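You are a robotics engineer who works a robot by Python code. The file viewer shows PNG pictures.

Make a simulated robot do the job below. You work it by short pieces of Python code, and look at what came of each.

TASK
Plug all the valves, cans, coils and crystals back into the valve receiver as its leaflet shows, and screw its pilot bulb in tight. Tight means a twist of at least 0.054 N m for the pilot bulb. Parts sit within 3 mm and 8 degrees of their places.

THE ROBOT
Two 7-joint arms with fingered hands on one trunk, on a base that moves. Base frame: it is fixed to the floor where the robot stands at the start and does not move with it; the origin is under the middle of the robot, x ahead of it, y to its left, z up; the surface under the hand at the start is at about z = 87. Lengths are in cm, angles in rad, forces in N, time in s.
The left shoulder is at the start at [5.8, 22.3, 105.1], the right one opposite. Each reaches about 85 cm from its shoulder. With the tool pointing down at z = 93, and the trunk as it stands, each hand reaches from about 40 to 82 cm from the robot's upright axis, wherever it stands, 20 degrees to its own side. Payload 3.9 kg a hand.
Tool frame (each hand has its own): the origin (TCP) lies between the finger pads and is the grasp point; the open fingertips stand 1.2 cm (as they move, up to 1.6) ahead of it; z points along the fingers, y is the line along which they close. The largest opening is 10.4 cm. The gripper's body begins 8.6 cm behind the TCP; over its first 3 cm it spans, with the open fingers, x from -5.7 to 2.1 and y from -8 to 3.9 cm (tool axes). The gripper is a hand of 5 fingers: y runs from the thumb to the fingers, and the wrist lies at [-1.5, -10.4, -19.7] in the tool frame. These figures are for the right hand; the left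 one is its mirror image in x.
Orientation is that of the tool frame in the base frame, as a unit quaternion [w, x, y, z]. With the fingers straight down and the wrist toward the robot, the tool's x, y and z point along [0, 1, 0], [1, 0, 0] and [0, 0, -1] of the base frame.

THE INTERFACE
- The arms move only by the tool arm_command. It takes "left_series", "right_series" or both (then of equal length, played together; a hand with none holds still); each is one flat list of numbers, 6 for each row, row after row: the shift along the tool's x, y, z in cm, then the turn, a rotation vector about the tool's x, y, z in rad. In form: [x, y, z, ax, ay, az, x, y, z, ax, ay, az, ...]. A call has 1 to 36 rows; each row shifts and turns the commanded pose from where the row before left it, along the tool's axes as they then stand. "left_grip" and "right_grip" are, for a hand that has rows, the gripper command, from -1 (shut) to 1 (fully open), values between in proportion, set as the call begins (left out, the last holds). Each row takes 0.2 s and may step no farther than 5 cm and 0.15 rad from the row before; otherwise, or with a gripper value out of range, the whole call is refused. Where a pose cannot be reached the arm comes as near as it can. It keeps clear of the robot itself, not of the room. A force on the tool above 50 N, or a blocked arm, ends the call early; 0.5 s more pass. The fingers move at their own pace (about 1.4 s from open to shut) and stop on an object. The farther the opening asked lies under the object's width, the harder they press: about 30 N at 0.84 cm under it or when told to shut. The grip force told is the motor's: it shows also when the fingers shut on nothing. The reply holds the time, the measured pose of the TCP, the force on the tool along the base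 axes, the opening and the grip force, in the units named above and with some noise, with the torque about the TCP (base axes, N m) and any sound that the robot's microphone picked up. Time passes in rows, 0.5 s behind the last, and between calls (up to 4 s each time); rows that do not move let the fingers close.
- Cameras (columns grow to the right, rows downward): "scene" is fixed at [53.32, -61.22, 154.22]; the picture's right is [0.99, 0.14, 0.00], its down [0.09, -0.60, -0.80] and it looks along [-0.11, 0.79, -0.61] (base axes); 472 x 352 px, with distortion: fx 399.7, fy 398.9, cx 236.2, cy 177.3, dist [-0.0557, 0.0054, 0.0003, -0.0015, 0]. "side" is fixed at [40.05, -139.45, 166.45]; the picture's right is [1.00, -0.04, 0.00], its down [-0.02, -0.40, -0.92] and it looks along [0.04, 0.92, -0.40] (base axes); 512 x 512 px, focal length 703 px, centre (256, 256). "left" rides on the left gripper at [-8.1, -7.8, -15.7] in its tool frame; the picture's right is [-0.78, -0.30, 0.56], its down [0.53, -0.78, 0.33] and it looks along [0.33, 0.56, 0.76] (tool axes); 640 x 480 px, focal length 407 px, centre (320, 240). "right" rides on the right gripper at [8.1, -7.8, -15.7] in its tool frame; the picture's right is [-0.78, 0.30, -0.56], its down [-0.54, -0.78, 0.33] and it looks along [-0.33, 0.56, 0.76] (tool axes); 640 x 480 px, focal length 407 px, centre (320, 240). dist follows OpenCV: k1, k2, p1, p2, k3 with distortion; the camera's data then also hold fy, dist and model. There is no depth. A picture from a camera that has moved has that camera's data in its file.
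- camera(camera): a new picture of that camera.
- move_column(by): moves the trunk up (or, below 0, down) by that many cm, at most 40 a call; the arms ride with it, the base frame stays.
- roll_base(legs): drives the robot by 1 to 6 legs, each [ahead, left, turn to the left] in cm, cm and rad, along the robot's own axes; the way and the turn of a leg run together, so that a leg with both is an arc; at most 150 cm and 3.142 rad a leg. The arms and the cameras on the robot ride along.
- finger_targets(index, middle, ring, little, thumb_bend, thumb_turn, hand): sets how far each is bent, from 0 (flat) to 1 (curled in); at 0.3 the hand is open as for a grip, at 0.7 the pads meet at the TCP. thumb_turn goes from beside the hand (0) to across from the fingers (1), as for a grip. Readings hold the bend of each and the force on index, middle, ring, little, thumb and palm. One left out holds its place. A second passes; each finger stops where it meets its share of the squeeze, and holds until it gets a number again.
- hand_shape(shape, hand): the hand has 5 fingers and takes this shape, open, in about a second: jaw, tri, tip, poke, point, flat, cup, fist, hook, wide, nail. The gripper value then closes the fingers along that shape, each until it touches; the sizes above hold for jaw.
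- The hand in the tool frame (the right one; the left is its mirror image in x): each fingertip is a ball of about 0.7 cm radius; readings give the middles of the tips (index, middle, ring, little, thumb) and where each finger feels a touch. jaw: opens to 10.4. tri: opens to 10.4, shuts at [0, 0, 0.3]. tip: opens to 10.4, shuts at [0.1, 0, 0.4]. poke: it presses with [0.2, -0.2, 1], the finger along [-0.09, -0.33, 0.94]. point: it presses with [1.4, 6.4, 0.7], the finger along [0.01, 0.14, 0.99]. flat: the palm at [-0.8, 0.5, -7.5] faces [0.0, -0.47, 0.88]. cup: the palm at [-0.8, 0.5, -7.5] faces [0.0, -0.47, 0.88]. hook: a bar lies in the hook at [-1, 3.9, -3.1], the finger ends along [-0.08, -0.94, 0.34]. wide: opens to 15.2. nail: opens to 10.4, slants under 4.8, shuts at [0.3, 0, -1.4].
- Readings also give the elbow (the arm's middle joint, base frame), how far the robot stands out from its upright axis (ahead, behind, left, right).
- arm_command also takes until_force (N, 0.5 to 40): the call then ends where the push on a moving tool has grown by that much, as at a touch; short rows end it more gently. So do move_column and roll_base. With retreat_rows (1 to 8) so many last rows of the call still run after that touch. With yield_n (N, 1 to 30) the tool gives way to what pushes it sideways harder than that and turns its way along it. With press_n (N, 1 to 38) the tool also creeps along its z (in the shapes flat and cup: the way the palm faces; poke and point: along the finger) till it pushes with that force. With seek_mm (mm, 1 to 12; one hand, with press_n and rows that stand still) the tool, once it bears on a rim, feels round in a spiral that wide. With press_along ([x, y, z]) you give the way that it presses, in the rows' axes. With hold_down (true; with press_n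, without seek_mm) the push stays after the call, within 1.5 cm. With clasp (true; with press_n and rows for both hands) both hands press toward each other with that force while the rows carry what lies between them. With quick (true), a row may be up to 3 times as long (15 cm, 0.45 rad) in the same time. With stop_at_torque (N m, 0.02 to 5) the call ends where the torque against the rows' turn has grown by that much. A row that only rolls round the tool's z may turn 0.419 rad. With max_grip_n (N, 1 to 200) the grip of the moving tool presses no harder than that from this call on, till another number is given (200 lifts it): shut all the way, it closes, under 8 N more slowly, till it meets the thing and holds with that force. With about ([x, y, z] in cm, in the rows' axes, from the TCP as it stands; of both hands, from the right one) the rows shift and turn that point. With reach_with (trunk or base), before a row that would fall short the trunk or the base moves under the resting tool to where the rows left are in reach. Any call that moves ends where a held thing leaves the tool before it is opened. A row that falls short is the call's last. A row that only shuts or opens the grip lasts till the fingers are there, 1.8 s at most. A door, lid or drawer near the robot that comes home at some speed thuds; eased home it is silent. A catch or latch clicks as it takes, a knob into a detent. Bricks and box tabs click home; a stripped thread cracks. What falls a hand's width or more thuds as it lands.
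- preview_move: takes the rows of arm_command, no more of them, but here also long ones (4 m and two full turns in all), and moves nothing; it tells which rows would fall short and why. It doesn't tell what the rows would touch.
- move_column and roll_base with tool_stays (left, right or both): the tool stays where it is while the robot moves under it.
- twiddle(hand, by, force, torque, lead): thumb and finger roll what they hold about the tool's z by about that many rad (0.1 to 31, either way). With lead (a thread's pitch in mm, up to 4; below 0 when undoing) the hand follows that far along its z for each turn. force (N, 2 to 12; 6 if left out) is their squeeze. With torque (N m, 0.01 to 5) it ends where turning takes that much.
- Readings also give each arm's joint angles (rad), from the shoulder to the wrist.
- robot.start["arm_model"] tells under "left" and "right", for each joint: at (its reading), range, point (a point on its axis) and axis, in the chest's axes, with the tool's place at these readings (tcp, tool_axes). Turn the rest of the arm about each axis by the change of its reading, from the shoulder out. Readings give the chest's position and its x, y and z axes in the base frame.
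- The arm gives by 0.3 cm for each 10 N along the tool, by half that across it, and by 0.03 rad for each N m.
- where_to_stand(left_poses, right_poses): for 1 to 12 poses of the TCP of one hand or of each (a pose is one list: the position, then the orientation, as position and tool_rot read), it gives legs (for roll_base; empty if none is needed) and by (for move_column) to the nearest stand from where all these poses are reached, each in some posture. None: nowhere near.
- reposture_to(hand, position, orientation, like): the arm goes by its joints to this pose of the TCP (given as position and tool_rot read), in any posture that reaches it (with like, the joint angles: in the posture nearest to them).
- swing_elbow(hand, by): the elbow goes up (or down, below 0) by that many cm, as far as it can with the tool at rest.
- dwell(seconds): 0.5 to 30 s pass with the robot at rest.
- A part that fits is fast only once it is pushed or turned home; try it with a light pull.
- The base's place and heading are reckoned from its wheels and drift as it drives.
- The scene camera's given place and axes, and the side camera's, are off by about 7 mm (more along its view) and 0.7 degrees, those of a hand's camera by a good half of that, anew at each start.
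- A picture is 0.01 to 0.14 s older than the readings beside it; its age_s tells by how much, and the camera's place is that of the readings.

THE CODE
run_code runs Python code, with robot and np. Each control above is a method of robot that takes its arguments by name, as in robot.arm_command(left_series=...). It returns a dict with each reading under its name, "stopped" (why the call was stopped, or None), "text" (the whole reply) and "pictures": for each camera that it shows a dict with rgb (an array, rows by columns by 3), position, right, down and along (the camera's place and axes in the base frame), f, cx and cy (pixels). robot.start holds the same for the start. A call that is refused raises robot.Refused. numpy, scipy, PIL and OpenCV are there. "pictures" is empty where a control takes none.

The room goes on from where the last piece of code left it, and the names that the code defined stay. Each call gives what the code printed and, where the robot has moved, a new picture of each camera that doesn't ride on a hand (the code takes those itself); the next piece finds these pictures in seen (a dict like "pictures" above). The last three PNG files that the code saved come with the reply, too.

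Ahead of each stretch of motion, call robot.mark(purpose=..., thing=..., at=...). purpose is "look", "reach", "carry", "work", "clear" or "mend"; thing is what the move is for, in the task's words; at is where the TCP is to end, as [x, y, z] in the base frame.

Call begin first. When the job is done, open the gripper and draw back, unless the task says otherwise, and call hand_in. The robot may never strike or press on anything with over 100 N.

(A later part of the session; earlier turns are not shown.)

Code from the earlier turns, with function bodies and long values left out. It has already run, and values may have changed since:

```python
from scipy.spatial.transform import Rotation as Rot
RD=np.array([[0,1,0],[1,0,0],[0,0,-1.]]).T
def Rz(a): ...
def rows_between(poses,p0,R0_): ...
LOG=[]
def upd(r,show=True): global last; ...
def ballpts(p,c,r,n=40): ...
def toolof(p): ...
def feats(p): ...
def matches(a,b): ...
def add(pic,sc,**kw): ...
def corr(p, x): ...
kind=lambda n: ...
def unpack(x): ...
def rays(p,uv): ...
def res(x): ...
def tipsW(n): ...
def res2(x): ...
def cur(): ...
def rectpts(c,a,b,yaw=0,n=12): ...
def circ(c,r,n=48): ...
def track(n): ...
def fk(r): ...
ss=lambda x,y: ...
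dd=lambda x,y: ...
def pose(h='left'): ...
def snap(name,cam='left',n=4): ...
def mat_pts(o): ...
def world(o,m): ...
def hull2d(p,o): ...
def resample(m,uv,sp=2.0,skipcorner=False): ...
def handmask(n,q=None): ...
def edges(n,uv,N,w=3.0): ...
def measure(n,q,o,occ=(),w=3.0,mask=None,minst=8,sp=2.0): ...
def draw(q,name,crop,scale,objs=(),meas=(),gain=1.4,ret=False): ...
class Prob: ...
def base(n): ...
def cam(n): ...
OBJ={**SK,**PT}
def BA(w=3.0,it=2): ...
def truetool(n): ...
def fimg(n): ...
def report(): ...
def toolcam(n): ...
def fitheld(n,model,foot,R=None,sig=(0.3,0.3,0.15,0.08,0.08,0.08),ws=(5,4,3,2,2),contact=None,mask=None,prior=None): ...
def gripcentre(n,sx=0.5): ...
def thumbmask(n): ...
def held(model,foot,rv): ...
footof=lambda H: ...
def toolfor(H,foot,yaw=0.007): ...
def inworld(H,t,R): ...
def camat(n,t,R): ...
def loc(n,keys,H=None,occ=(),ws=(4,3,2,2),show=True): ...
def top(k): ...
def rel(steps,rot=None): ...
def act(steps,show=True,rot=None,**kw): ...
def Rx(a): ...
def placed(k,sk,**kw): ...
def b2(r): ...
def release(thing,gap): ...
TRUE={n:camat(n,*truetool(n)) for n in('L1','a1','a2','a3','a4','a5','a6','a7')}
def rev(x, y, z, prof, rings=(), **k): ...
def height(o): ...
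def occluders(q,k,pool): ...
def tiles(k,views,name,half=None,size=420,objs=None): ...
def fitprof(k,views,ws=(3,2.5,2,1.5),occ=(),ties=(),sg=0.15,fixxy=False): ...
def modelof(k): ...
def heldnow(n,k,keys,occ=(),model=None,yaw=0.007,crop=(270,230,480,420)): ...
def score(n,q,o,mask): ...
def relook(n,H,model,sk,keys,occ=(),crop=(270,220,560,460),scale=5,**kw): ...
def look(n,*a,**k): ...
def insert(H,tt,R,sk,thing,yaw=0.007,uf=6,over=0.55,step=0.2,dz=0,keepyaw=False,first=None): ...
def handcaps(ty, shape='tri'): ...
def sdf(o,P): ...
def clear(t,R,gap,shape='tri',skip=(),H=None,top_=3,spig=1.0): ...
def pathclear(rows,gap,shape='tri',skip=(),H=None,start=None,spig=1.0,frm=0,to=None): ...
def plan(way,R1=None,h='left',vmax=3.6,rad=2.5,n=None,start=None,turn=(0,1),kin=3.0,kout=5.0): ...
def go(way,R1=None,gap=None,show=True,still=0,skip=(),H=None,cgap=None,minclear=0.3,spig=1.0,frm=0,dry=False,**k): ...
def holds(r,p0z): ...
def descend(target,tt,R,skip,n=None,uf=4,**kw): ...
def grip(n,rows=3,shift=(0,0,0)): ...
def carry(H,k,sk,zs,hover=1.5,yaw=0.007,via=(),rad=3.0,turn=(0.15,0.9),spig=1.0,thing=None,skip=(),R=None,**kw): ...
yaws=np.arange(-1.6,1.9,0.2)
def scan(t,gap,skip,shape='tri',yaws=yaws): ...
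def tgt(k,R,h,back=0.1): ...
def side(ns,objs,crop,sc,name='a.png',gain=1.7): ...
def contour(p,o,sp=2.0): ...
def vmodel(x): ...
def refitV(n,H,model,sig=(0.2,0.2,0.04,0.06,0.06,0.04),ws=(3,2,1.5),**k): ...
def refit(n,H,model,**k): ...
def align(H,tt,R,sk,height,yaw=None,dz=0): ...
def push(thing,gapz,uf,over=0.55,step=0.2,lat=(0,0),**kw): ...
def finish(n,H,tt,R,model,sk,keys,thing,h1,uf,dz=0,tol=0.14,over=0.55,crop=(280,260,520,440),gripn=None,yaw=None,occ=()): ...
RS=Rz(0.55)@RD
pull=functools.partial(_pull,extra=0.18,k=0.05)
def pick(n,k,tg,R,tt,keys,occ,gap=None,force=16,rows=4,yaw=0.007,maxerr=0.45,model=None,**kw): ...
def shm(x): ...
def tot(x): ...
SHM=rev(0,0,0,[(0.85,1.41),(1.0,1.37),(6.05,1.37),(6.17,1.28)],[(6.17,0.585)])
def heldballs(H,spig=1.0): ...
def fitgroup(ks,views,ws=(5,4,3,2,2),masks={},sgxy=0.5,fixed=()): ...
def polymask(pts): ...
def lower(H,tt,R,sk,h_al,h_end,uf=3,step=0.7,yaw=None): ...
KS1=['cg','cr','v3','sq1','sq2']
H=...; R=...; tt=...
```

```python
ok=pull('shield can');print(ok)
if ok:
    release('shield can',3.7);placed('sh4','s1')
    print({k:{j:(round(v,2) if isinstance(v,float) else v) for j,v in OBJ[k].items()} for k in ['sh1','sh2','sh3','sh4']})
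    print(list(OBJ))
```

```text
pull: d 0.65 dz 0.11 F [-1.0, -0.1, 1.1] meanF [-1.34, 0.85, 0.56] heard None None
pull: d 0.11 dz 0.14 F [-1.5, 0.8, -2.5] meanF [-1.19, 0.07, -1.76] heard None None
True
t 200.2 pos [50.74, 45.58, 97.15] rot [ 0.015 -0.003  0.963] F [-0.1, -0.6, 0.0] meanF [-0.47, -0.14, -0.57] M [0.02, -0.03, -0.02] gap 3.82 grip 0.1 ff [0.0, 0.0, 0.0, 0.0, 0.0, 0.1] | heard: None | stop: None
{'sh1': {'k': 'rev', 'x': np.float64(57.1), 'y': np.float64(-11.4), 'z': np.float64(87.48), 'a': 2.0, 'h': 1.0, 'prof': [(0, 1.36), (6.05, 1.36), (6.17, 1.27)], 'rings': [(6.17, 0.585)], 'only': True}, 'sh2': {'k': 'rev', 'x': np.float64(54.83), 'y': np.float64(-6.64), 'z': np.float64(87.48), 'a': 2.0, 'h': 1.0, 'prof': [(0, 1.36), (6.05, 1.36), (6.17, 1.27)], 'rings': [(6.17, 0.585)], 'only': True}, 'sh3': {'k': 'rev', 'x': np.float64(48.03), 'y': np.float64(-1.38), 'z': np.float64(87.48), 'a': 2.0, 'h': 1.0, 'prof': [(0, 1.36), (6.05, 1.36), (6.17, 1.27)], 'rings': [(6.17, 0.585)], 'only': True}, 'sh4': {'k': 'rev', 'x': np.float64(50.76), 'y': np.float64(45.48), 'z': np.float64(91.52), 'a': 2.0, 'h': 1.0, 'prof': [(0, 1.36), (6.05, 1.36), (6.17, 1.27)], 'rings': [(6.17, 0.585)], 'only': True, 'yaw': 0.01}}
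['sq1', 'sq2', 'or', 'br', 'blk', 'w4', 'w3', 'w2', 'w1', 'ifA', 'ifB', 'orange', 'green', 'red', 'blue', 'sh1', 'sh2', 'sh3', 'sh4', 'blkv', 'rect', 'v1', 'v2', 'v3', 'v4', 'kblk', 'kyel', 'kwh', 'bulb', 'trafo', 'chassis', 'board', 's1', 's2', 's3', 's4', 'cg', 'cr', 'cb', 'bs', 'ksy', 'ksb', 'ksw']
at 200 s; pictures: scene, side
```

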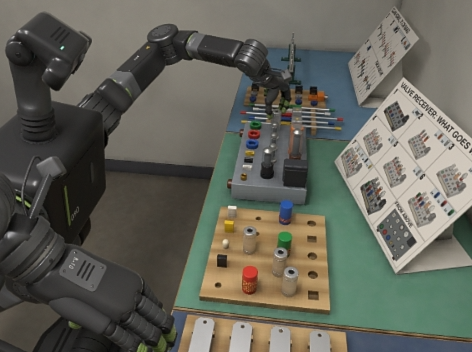

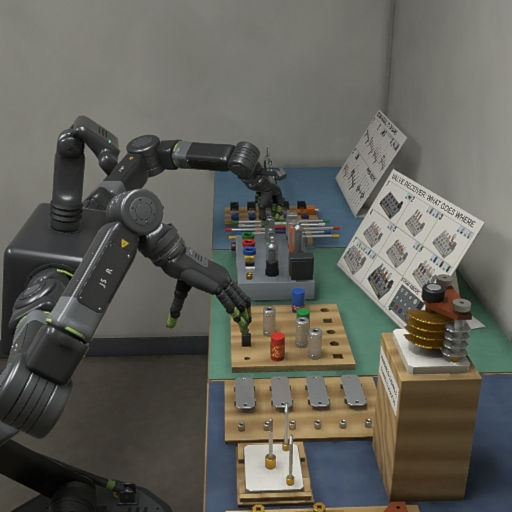

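```python
def reach(k,R,h,back,thing,gap,zs=103.5,via=(),up=3.2,rad=3.0,dry=False,turn=(0.15,0.85),**kw):
    p0,_=pose();tg=tgt(k,R,h,back)
    if not dry: robot.mark(purpose='reach',thing=thing,at=list(tg))
    way=[np.r_[p0[:2],zs]]+list(via)+[tg+[0,0,up+3],tg+[0,0,up]]
    r=go(way,R,gap=gap,rad=rad,turn=turn,dry=dry,**kw);return tg
print(scan(tgt('sh3',RS,5.65,0.08),3.7,['sh3']));print(yaws)
tg=reach('sh3',RS,5.65,0.08,'shield can',3.7,zs=103.5,via=[(48.5,15,103.5)],rad=[2.5,8,2.5],dry=True,skip=['sh4'])
```

```text
  3.9   3.5   2.9   2.6   2.5   2.4   2.0   1.9   2.1   2.2   2.2   2.5   2.9   3.5   3.9   4.2   4.0   3.8
[-1.6 -1.4 -1.2 -1.  -0.8 -0.6 -0.4 -0.2 -0.   0.2  0.4  0.6  0.8  1.   1.2  1.4  1.6  1.8]
rows 20 clear [(0.89, 'v4', 0), (1.8, 'ifB', 0), (2.0, 'sh3', 19), (2.27, 'v3', 0)]
at 200 s; pictures: none, as the robot has not moved
```

```python
tg=reach('sh3',RS,5.65,0.08,'shield can',3.7,zs=103.5,via=[(48.5,15,103.5)],rad=[2.5,8,2.5],skip=['sh4'])
snap('k1');KB=['green','red','sh2','sh1'];tt,R=loc('k1',['sh3']+KB,occ=['sh1','sh2','sh3','green','red'])
TRUE['k1']=camat('k1',tt,R)
draw(TRUE['k1'],'a.png',(200,120,640,480),3,[OBJ[k] for k in ['sh3','kblk','bulb','kyel']+KB])
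print(tg-tt)
```

```text
rows 20 clear [(0.89, 'v4', 0), (1.8, 'ifB', 0), (2.0, 'sh3', 19), (2.27, 'v3', 0)]
t 205.3 pos [48.07, -1.56, 96.31] rot [0.003 0.    0.553] F [-0.4, -0.1, 0.2] meanF None M [-0.04, 0.0, 0.01] gap 3.83 grip 0.2 ff [0.0, 0.1, 0.1, 0.0, 0.0, 0.0] | heard: None | stop: None
loc k1 true-read [-0.03 -0.01 -0.01] [ 0.0024 -0.0012  0.0021] 343
[-0.08060326  0.14643993 -3.16957647]
at 205 s; pictures: scene, side, a.png
```

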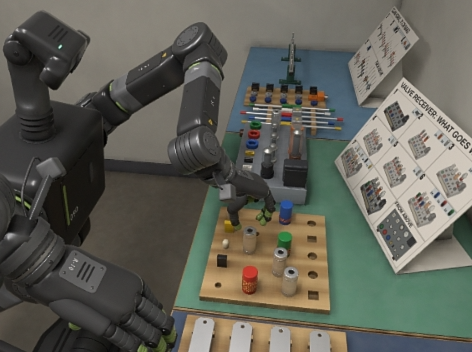

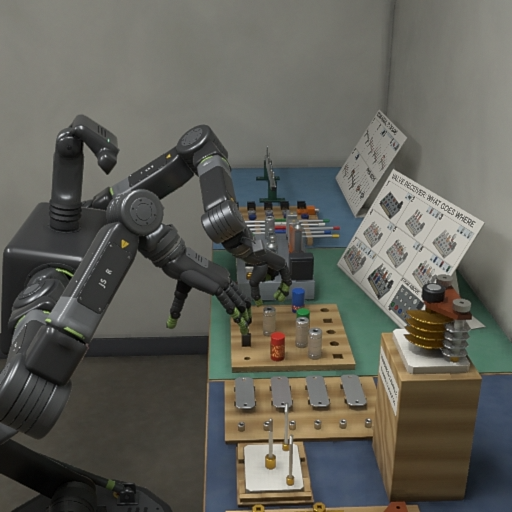

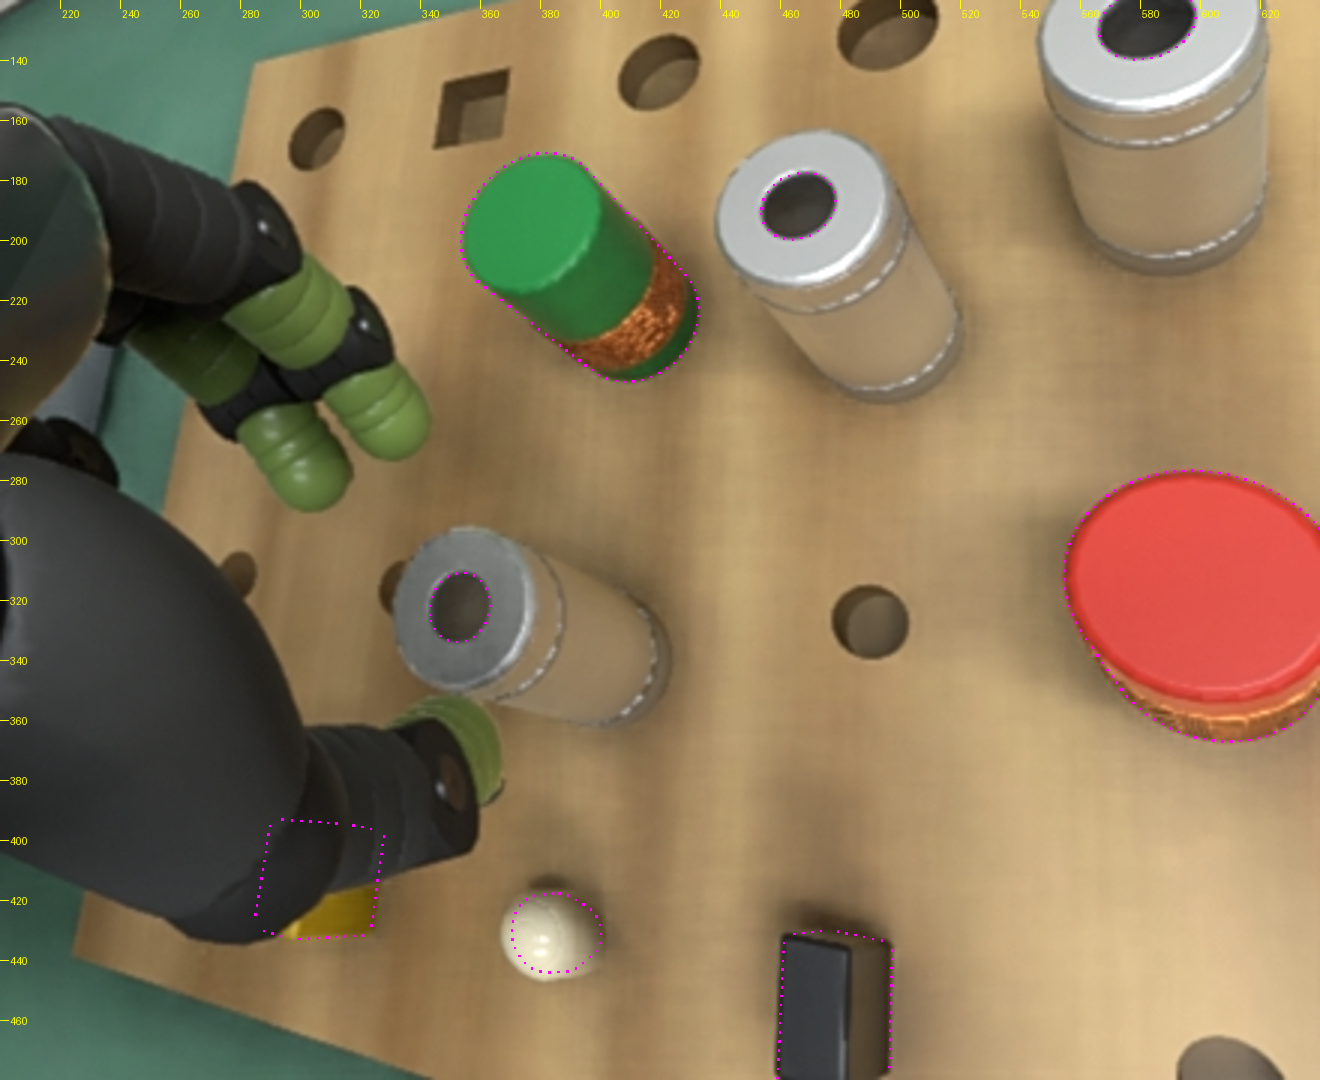

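```python
H=pick('k2','sh3',tg,RS,tt,KB,['sh1','sh2','sh3','green','red'],force=12,rows=5,model=SHM)
```

```text
rows 5 clear [(2.35, 'green', 4), (3.76, 'bulb', 4), (3.77, 'kblk', 4), (4.58, 'board', 4)]
t 207.0 pos [48.07, -1.33, 93.23] rot [-0.006  0.     0.554] F [0.8, 0.2, -0.6] meanF None M [0.01, 0.01, -0.01] gap 3.83 grip 0.1 ff [0.0, 0.1, 0.0, 0.1, 0.1, 0.0] | heard: None | stop: None
loc k2a true-read [-0.04 -0.17  0.03] [ 0.0038 -0.0001  0.0003] 382
to go [-0.07  0.08 -0.13]
t 208.5 pos [48.0, -1.31, 93.07] rot [-0.006  0.     0.554] F [-0.2, 0.0, 0.9] meanF [-0.04, -0.04, 0.33] M [-0.01, 0.03, 0.01] gap 2.08 grip 12.5 ff [6.2, 4.7, 0.0, 0.1, 10.7, 0.0] | heard: None | stop: None
tips [[-0.89, 1.73, 0.38], [0.85, 1.56, 0.27], [2.53, -0.79, -6.02], [3.54, -0.8, -6.5], [-0.04, -1.69, 0.27]] [[-0.8, 1.21, 0.43], [0.64, 1.03, 0.29], None, None, [-0.19, -1.27, 0.18]]
loc k2b true-read [ 0.   -0.08  0.06] [ 0.0032 -0.0003  0.0008] 342
foot expected [0.01 0.03 5.65] fit [0.12 0.1  5.63] [-0.013  0.026  0.002]
at 209 s; pictures: scene, side, b.png
```

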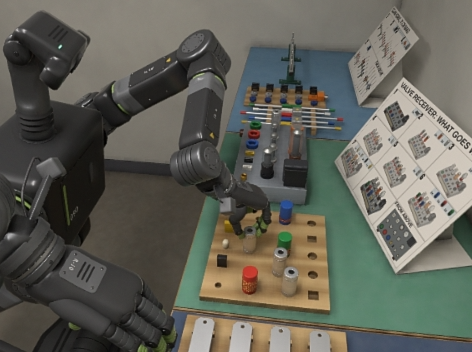

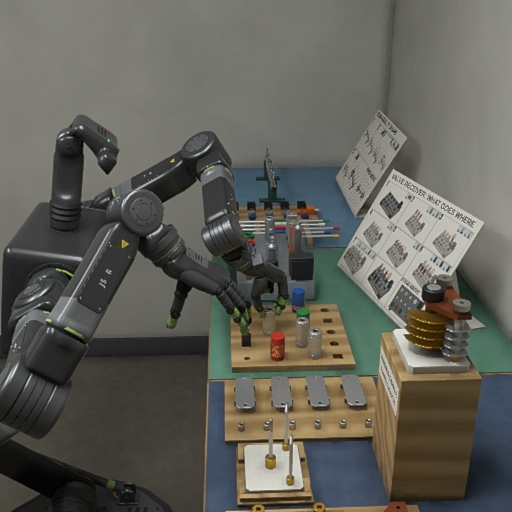

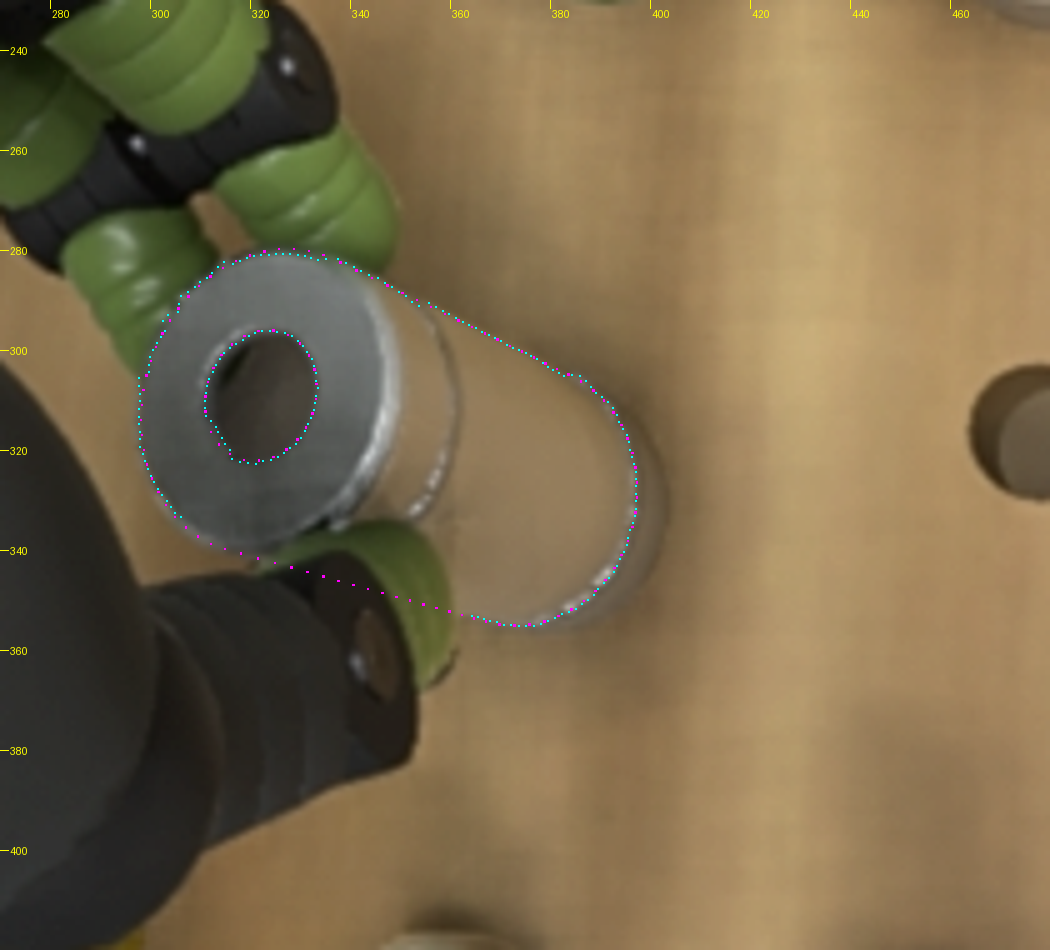

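```python
print(scan(top('s2')+[0,0,5.4],3.8,['sh3','v3']))
print(scan(top('s3')+[0,0,5.4],3.8,['sh3','v2']))
print(scan(top('s4')+[0,0,5.4],3.8,['sh3','v1']))
print('    '+' '.join('%5.1f'%y for y in yaws))
Hn=dict(H,x=-0.05,y=0.03,R=Rot.from_rotvec(-np.array(H['rv'])).as_matrix()@H['R'])
rows=carry(Hn,'sh3','s2',106.3,hover=6.3,yaw=0.42,via=[(48.5,22,106.3)],rad=[4,8,2.5],spig=0,thing='shield can',skip=['v3'],dry=True)
```

```text
0.6   0.7   1.0   1.3   0.5  -0.1  -0.3  -0.4  -0.3   0.1   0.1   0.4   1.1   0.5   0.0  -0.1   0.2   0.2
  0.9   1.0   0.8   0.5   0.3  -0.6  -1.0  -0.9  -0.5  -0.4   0.0   0.7   1.5   1.2   0.9   0.8   1.1   1.0
 -0.1  -0.5  -0.9  -0.6  -0.3  -1.1  -1.7  -1.3  -0.9  -0.7  -0.1   0.4   0.9   1.1   0.8   0.8   1.0   0.9
     -1.6  -1.4  -1.2  -1.0  -0.8  -0.6  -0.4  -0.2  -0.0   0.2   0.4   0.6   0.8   1.0   1.2   1.4   1.6   1.8
rows 20 clear [(0.94, 'blkv', 11), (2.86, 'green', 0), (3.03, 'sh4', 19), (3.2, 'bulb', 0)]
at 209 s; pictures: none, as the robot has not moved
```

```python
r=carry(Hn,'sh3','s2',106.5,hover=6.3,yaw=0.27,via=[(48.3,22,106.5)],rad=[4,8,2.5],spig=0,thing='shield can',skip=['v3'])
KS2=['cg','cr','cb','v2','sq1','sq2','or'];OC=['ifA','ifB','orange','v3','v2','sh4']
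H,tt,R=look('k3',Hn,SHM,'s2',KS2,OC,span=0.15,ws=(2,1.5),crop=(250,180,600,480),scale=4)
```

```text
rows 20 clear [(1.14, 'blkv', 11), (2.86, 'green', 0), (3.05, 'sh4', 19), (3.2, 'bulb', 0)]
t 213.6 pos [50.75, 39.69, 103.58] rot [-0.004 -0.004  0.813] F [-0.7, -0.4, 0.4] meanF None M [0.02, -0.02, 0.01] gap 2.0 grip 11.8 ff [6.2, 4.7, 0.0, 0.1, 10.4, 0.0] | heard: None | stop: None
held [-0.02  0.05  5.61] moved [ 0.03  0.02 -0.02] [-0.007  0.002 -0.002] score 4.73
loc k3 true-read [-0.06  0.09 -0.01] [-0.0007  0.0001  0.0002] 362
foot - socket [-0.03  0.09  6.44] tilt [ 0.004 -0.007  0.267]
at 214 s; pictures: scene, side, a.png
```

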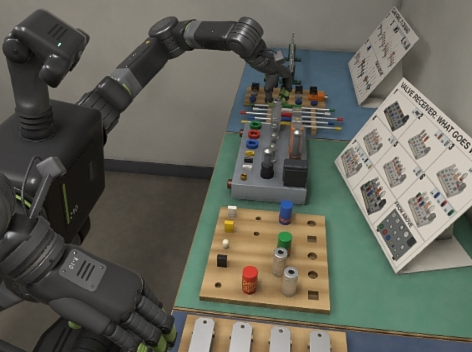

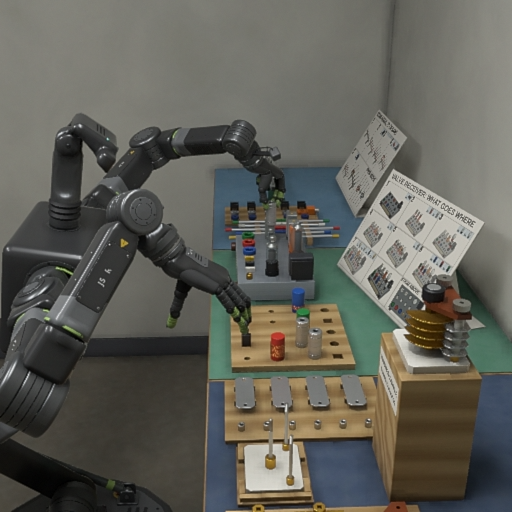

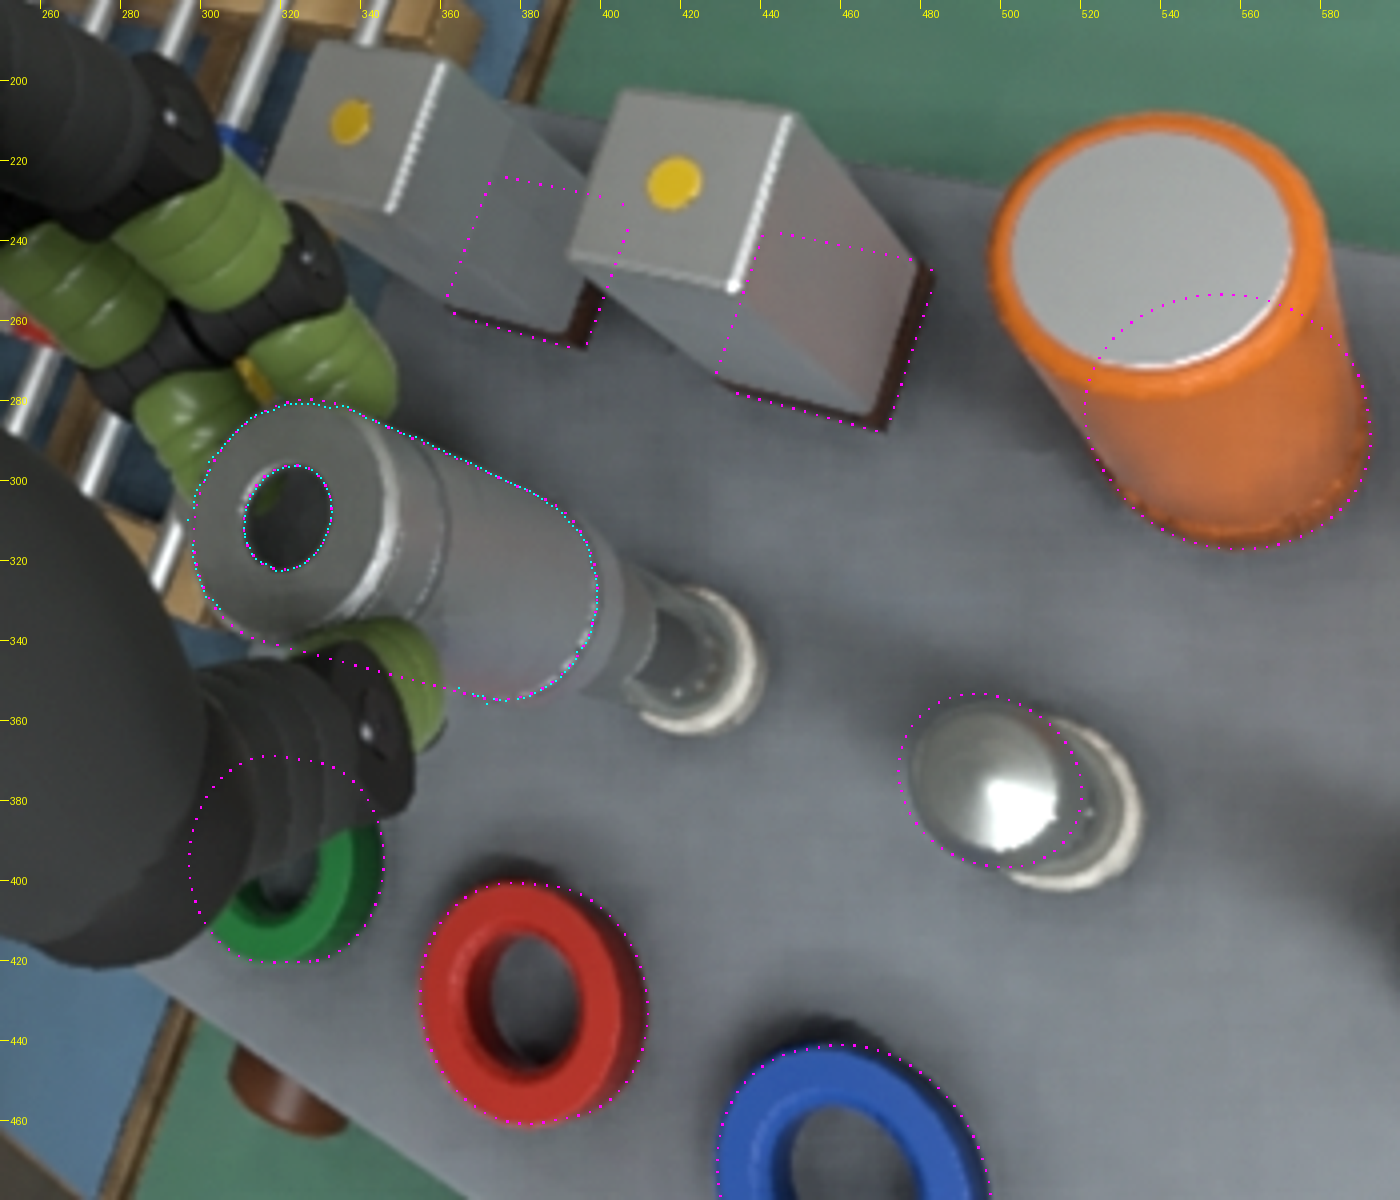

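```python
r=lower(H,tt,R,'s2',5.4,1.1)
H,tt,R=look('k4',H,SHM,'s2',KS2,OC,span=0.12,ws=(2,1.5),crop=(250,180,600,480),scale=4)
```

```text
align [ 0.07 -0.06 -1.04] [-0.005  0.007  0.   ]
t 216.6 pos [50.84, 39.57, 98.11] rot [-0.001  0.007  0.808] F [-0.1, 0.3, -0.5] meanF None M [-0.02, 0.01, -0.04] gap 2.0 grip 11.8 ff [6.3, 4.8, 0.0, 0.0, 10.4, 0.0] | heard: None | stop: None
held [-0.03  0.05  5.61] moved [-0.    0.01 -0.  ] [-0.002 -0.    -0.001] score 4.95
loc k4 true-read [-0.06  0.09 -0.01] [-0.0022 -0.001   0.0034] 402
foot - socket [ 0.   -0.05  0.97] tilt [0.003 0.002 0.268]
at 217 s; pictures: scene, side, a.png
```

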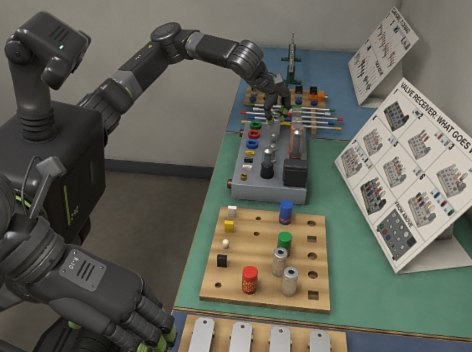

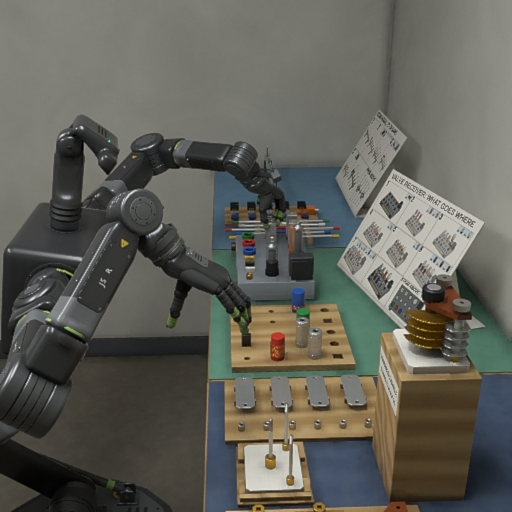

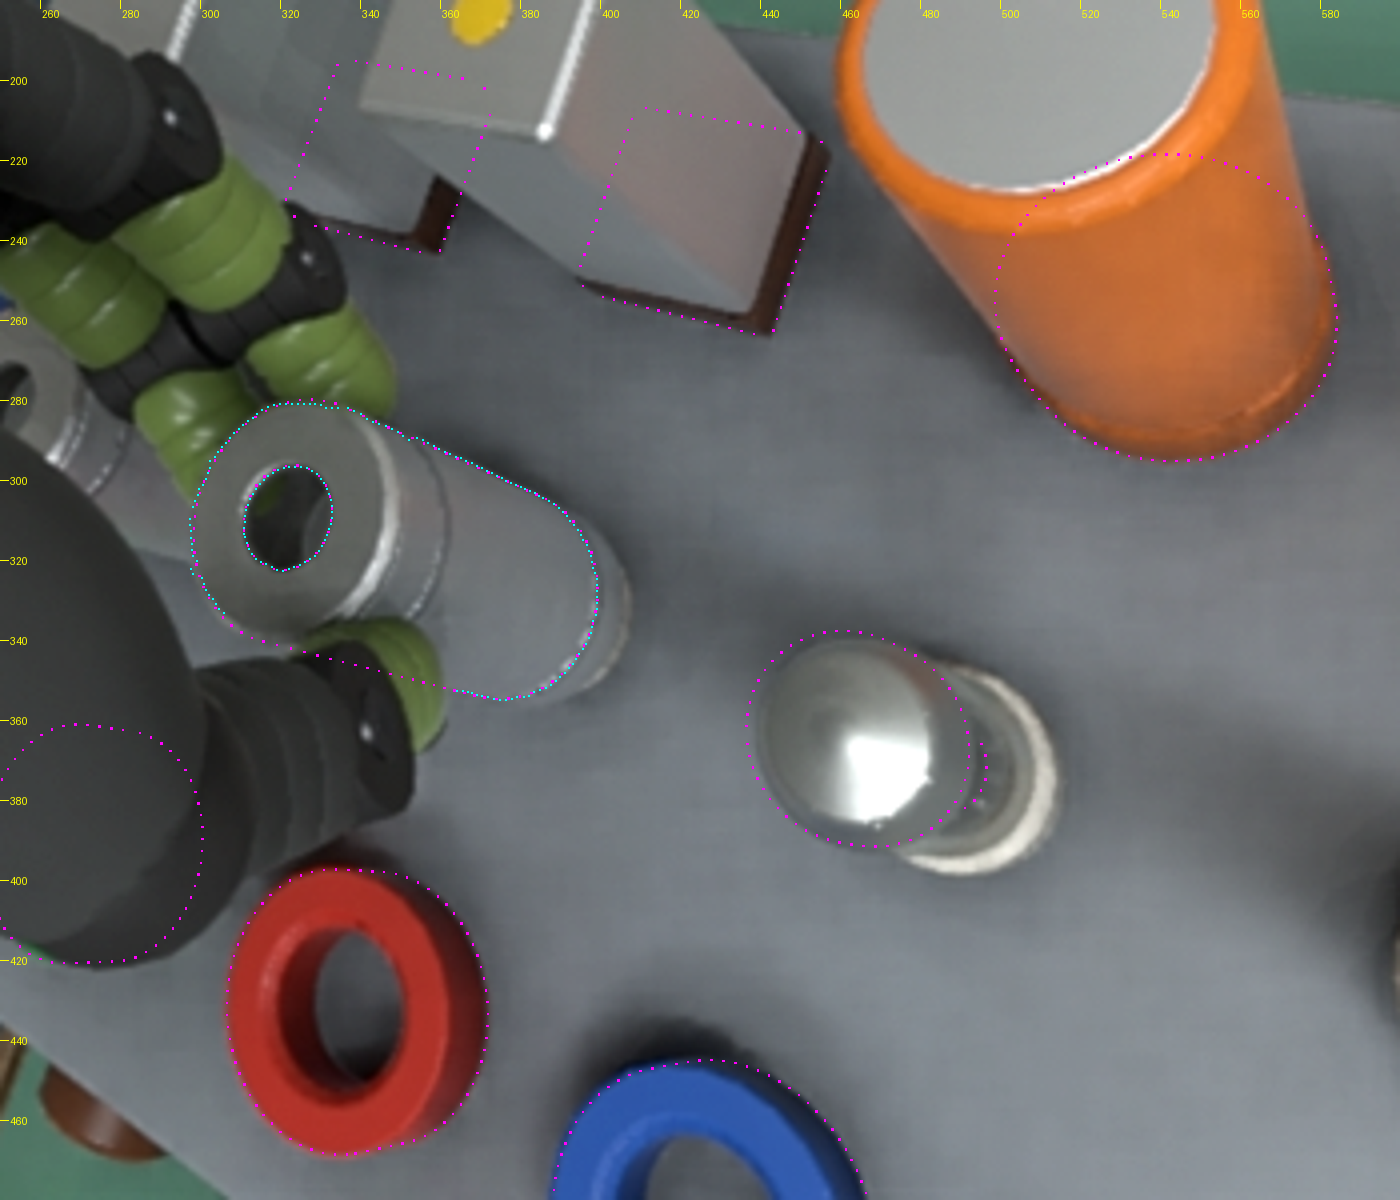

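```python
r=push('shield can',0.97,9,over=0.9,lat=(0,0.04))
H,tt,R=look('k5',H,SHM,'s2',KS2,OC,span=0.12,ws=(2,1.5),crop=(250,180,600,480),scale=4,sig=(0.2,0.2,0.15,0.06,0.06,0.04))
if r.get('heard') and 'snap' in str(r['heard']):
    ok=pull('shield can');print(ok)
    if ok: release('shield can',3.7);placed('sh3','s2')
```

```text
seat z (reading) 97.14
t 219.2 pos [50.89, 39.69, 97.11] rot [-0.003 -0.003  0.813] F [-0.8, 1.9, 2.7] meanF None M [-0.01, -0.02, -0.01] gap 2.01 grip 11.9 ff [6.7, 5.5, 0.1, 0.0, 11.2, 0.0] | heard: snap | stop: stopped in row 10 (left hand): the force on the tool changed by as much as was asked; the commanded pose now lies on the row's line, as far along as the tool got
held [0.05 0.01 5.47] moved [ 0.08 -0.05 -0.14] [-0.003  0.02   0.001] score 4.83
loc k5 true-read [-0.06  0.05 -0.09] [-0.0023 -0.      0.0007] 387
foot - socket [0.01 0.06 0.03] tilt [0.022 0.004 0.269]
pull: d 0.32 dz -0.07 F [-1.5, 3.0, -2.1] meanF [-0.57, 2.59, -2.43] heard None None
True
t 222.6 pos [50.8, 39.65, 97.04] rot [-0.012  0.003  0.813] F [0.2, 0.4, 0.6] meanF [-0.12, 0.58, -0.19] M [-0.03, 0.01, 0.01] gap 3.83 grip 0.0 ff [0.0, 0.0, 0.1, 0.0, 0.0, 0.0] | heard: None | stop: None
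at 223 s; pictures: scene, side, a.png
```

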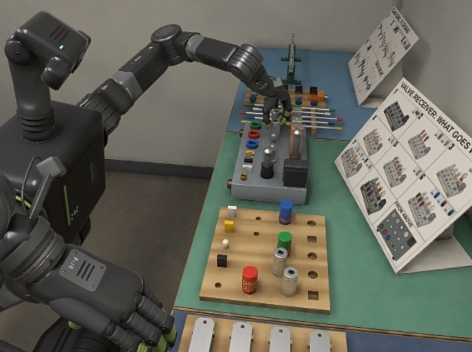

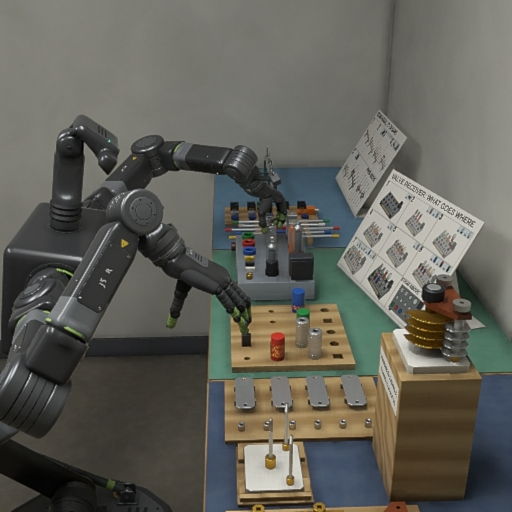

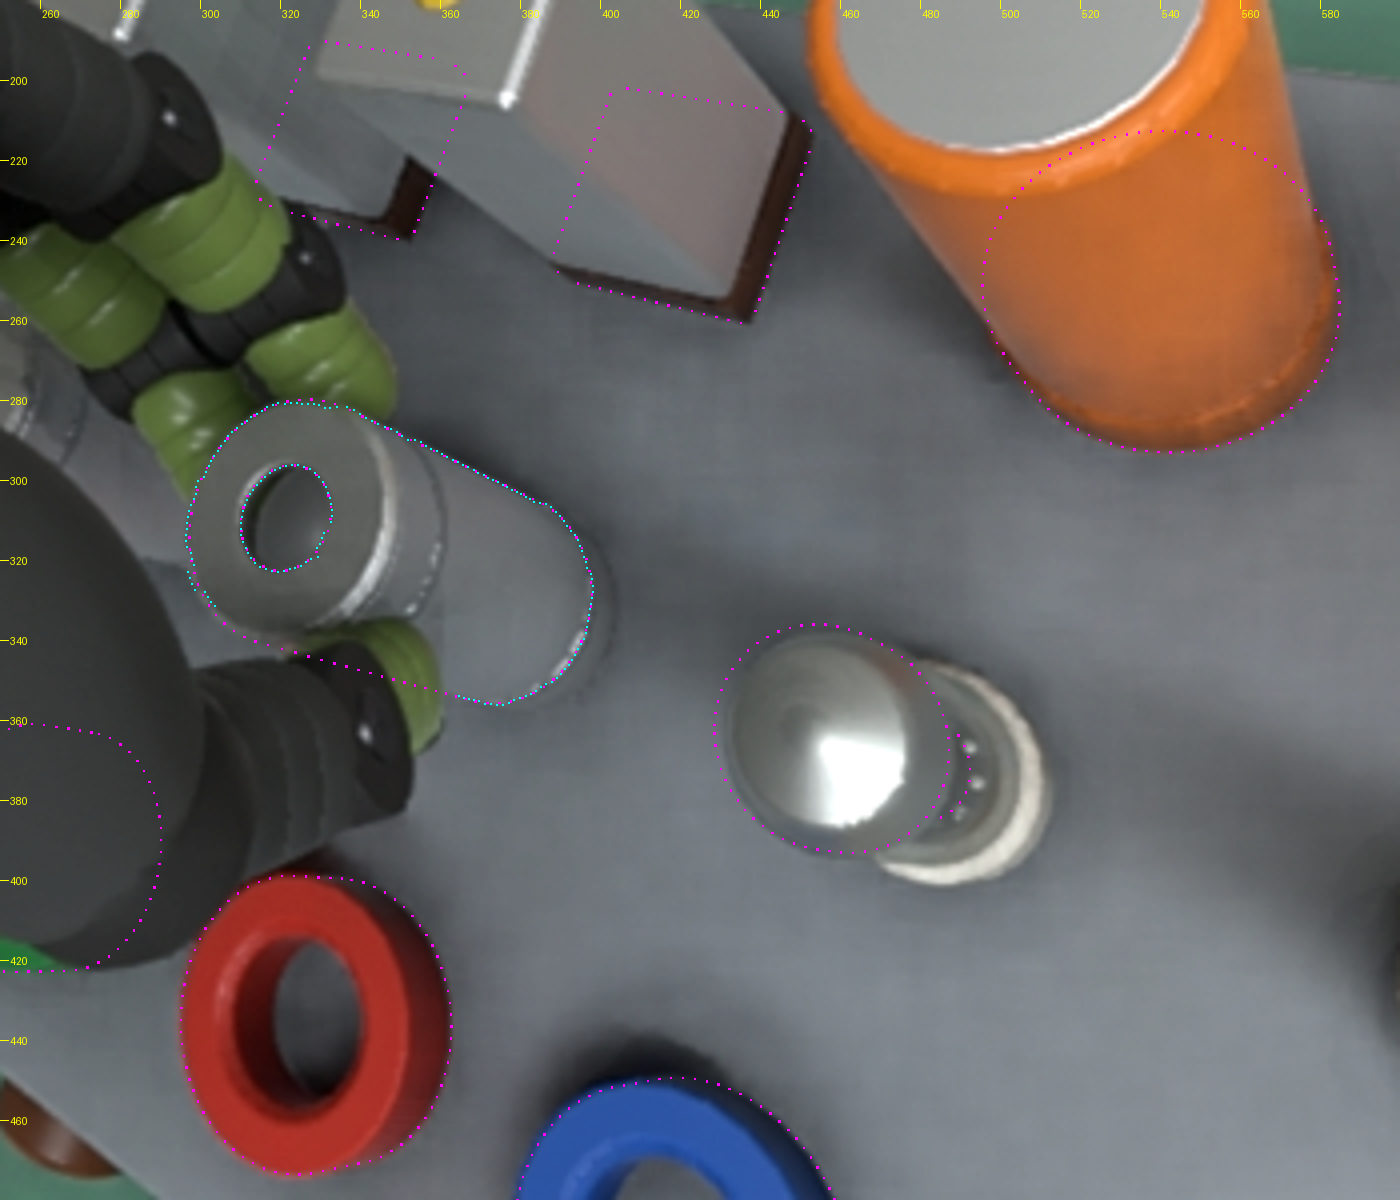

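```python
print(scan(tgt('sh2',RS,5.65,0.08),3.8,['sh2']))
print(scan(tgt('sh1',RS,5.65,0.08),3.8,['sh1','sh2']))
print(' '.join('%5.1f'%y for y in yaws))
for y in (0.0,0.2,0.4,0.55):
    Rr=Rz(y)@RD
    print(y,robot.preview_move(left_series=plan([np.r_[pose()[0][:2],103.5],(50,15,103.5),tgt('sh2',Rr,5.65,0.08)+[0,0,6],tgt('sh2',Rr,5.65,0.08)],Rr,rad=[2.5,8,2.5]))['text'][:100])
```

```text
-0.1  -0.3  -0.2  -0.1  -0.1   0.1   0.6   1.3   1.9   2.2   1.6   1.1   0.6   0.3   0.3   0.4   0.4   0.4
  4.6   4.6   4.6   4.5   4.0   3.5   3.1   2.9   2.7   2.8   3.0   3.4   3.9   4.4   4.5   4.2   4.2   4.5
 -1.6  -1.4  -1.2  -1.0  -0.8  -0.6  -0.4  -0.2  -0.0   0.2   0.4   0.6   0.8   1.0   1.2   1.4   1.6   1.8
0.0 every row is in reach
left fingertips at the last pose, as now bent (base frame): [[57.4, -7.5, 92.8
0.2 every row is in reach
left fingertips at the last pose, as now bent (base frame): [[57.5, -7.0, 92.8
0.4 every row is in reach
left fingertips at the last pose, as now bent (base frame): [[57.6, -6.5, 92.8
0.55 every row is in reach
left fingertips at the last pose, as now bent (base frame): [[57.6, -6.1, 92.8
at 223 s; pictures: scene, side
```

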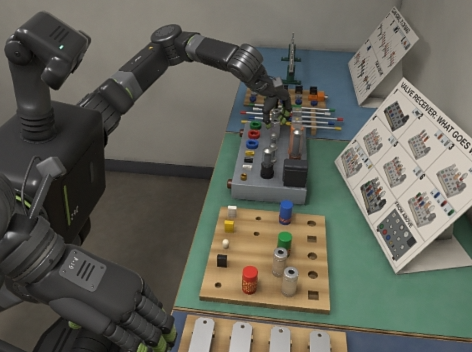

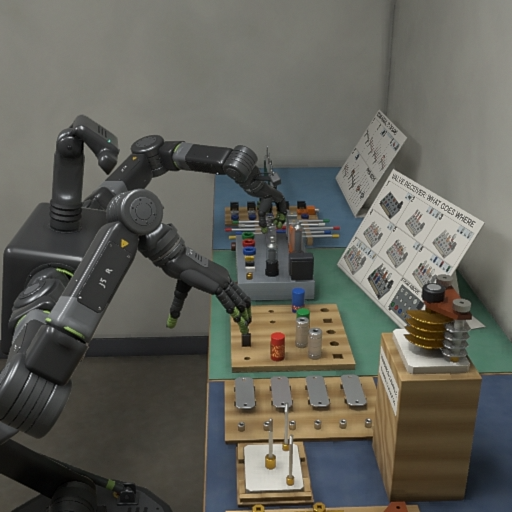

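```python
R2=Rz(0.35)@RD
tg=reach('sh2',R2,5.65,0.08,'shield can',3.7,zs=103.5,via=[(49.5,18,103.5)],rad=[2.5,8,2.5],skip=['sh3','v3'])
snap('l1');KB=['red','sh1'];tt,R=loc('l1',['sh2']+KB,occ=['sh1','sh2','green','red'])
TRUE['l1']=camat('l1',tt,R)
draw(TRUE['l1'],'a.png',(200,120,640,480),3,[OBJ[k] for k in ['sh2','green','kblk','bulb','kyel']+KB])
print(tg-tt)
assert np.abs((tg-tt)[:2]).max()<0.6
H=pick('l2','sh2',tg,R2,tt,KB,['sh1','sh2','green','red'],force=12,rows=5,model=SHM)
```

```text
rows 20 clear [(1.14, 'sh4', 0), (1.15, 'ifA', 0), (1.62, 'ifB', 0), (1.8, 'v4', 0)]
t 227.8 pos [54.99, -6.89, 96.37] rot [0.009 0.003 0.35 ] F [-0.9, -0.1, -0.1] meanF None M [0.0, 0.0, -0.01] gap 3.8 grip 0.1 ff [0.0, 0.0, 0.0, 0.0, 0.1, 0.0] | heard: None | stop: None
loc l1 true-read [ 0.01  0.   -0.01] [-0.0001 -0.001   0.0013] 172
[-0.23929031  0.22245026 -3.23301661]
rows 6 clear [(1.76, 'green', 4), (2.74, 'red', 5), (2.81, 'sh1', 3), (4.58, 'board', 5)]
t 229.6 pos [54.74, -6.47, 93.12] rot [ 0.001 -0.004  0.351] F [0.2, -0.6, 0.0] meanF None M [-0.01, 0.03, -0.01] gap 3.8 grip 0.0 ff [0.0, 0.0, 0.0, 0.0, 0.1, 0.0] | heard: None | stop: None
loc l2a true-read [ 0.06 -0.01  0.06] [-0.0004 -0.0006  0.0007] 192
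to go [-0.04 -0.18 -0.05]
t 231.1 pos [54.8, -6.67, 92.98] rot [ 0.001 -0.004  0.351] F [0.7, 0.0, -0.1] meanF [-0.23, 0.02, 0.41] M [-0.02, 0.01, 0.04] gap 2.04 grip 11.8 ff [4.6, 5.4, 0.1, 0.0, 10.2, 0.0] | heard: None | stop: None
tips [[-0.91, 1.55, 0.41], [0.9, 1.58, 0.38], [2.51, -0.76, -5.93], [3.58, -0.8, -6.52], [-0.02, -1.91, 0.29]] [[-0.57, 1.11, 0.4], [0.54, 1.17, 0.42], None, None, [-0.02, -1.38, 0.32]]
loc l2b true-read [-0.02 -0.05  0.03] [-0.001  -0.0002  0.0002] 155
foot expected [0.07 0.05 5.53] fit [0.1  0.08 5.5 ] [-0.034  0.007  0.   ]
at 231 s; pictures: scene, side, a.png, b.png
```

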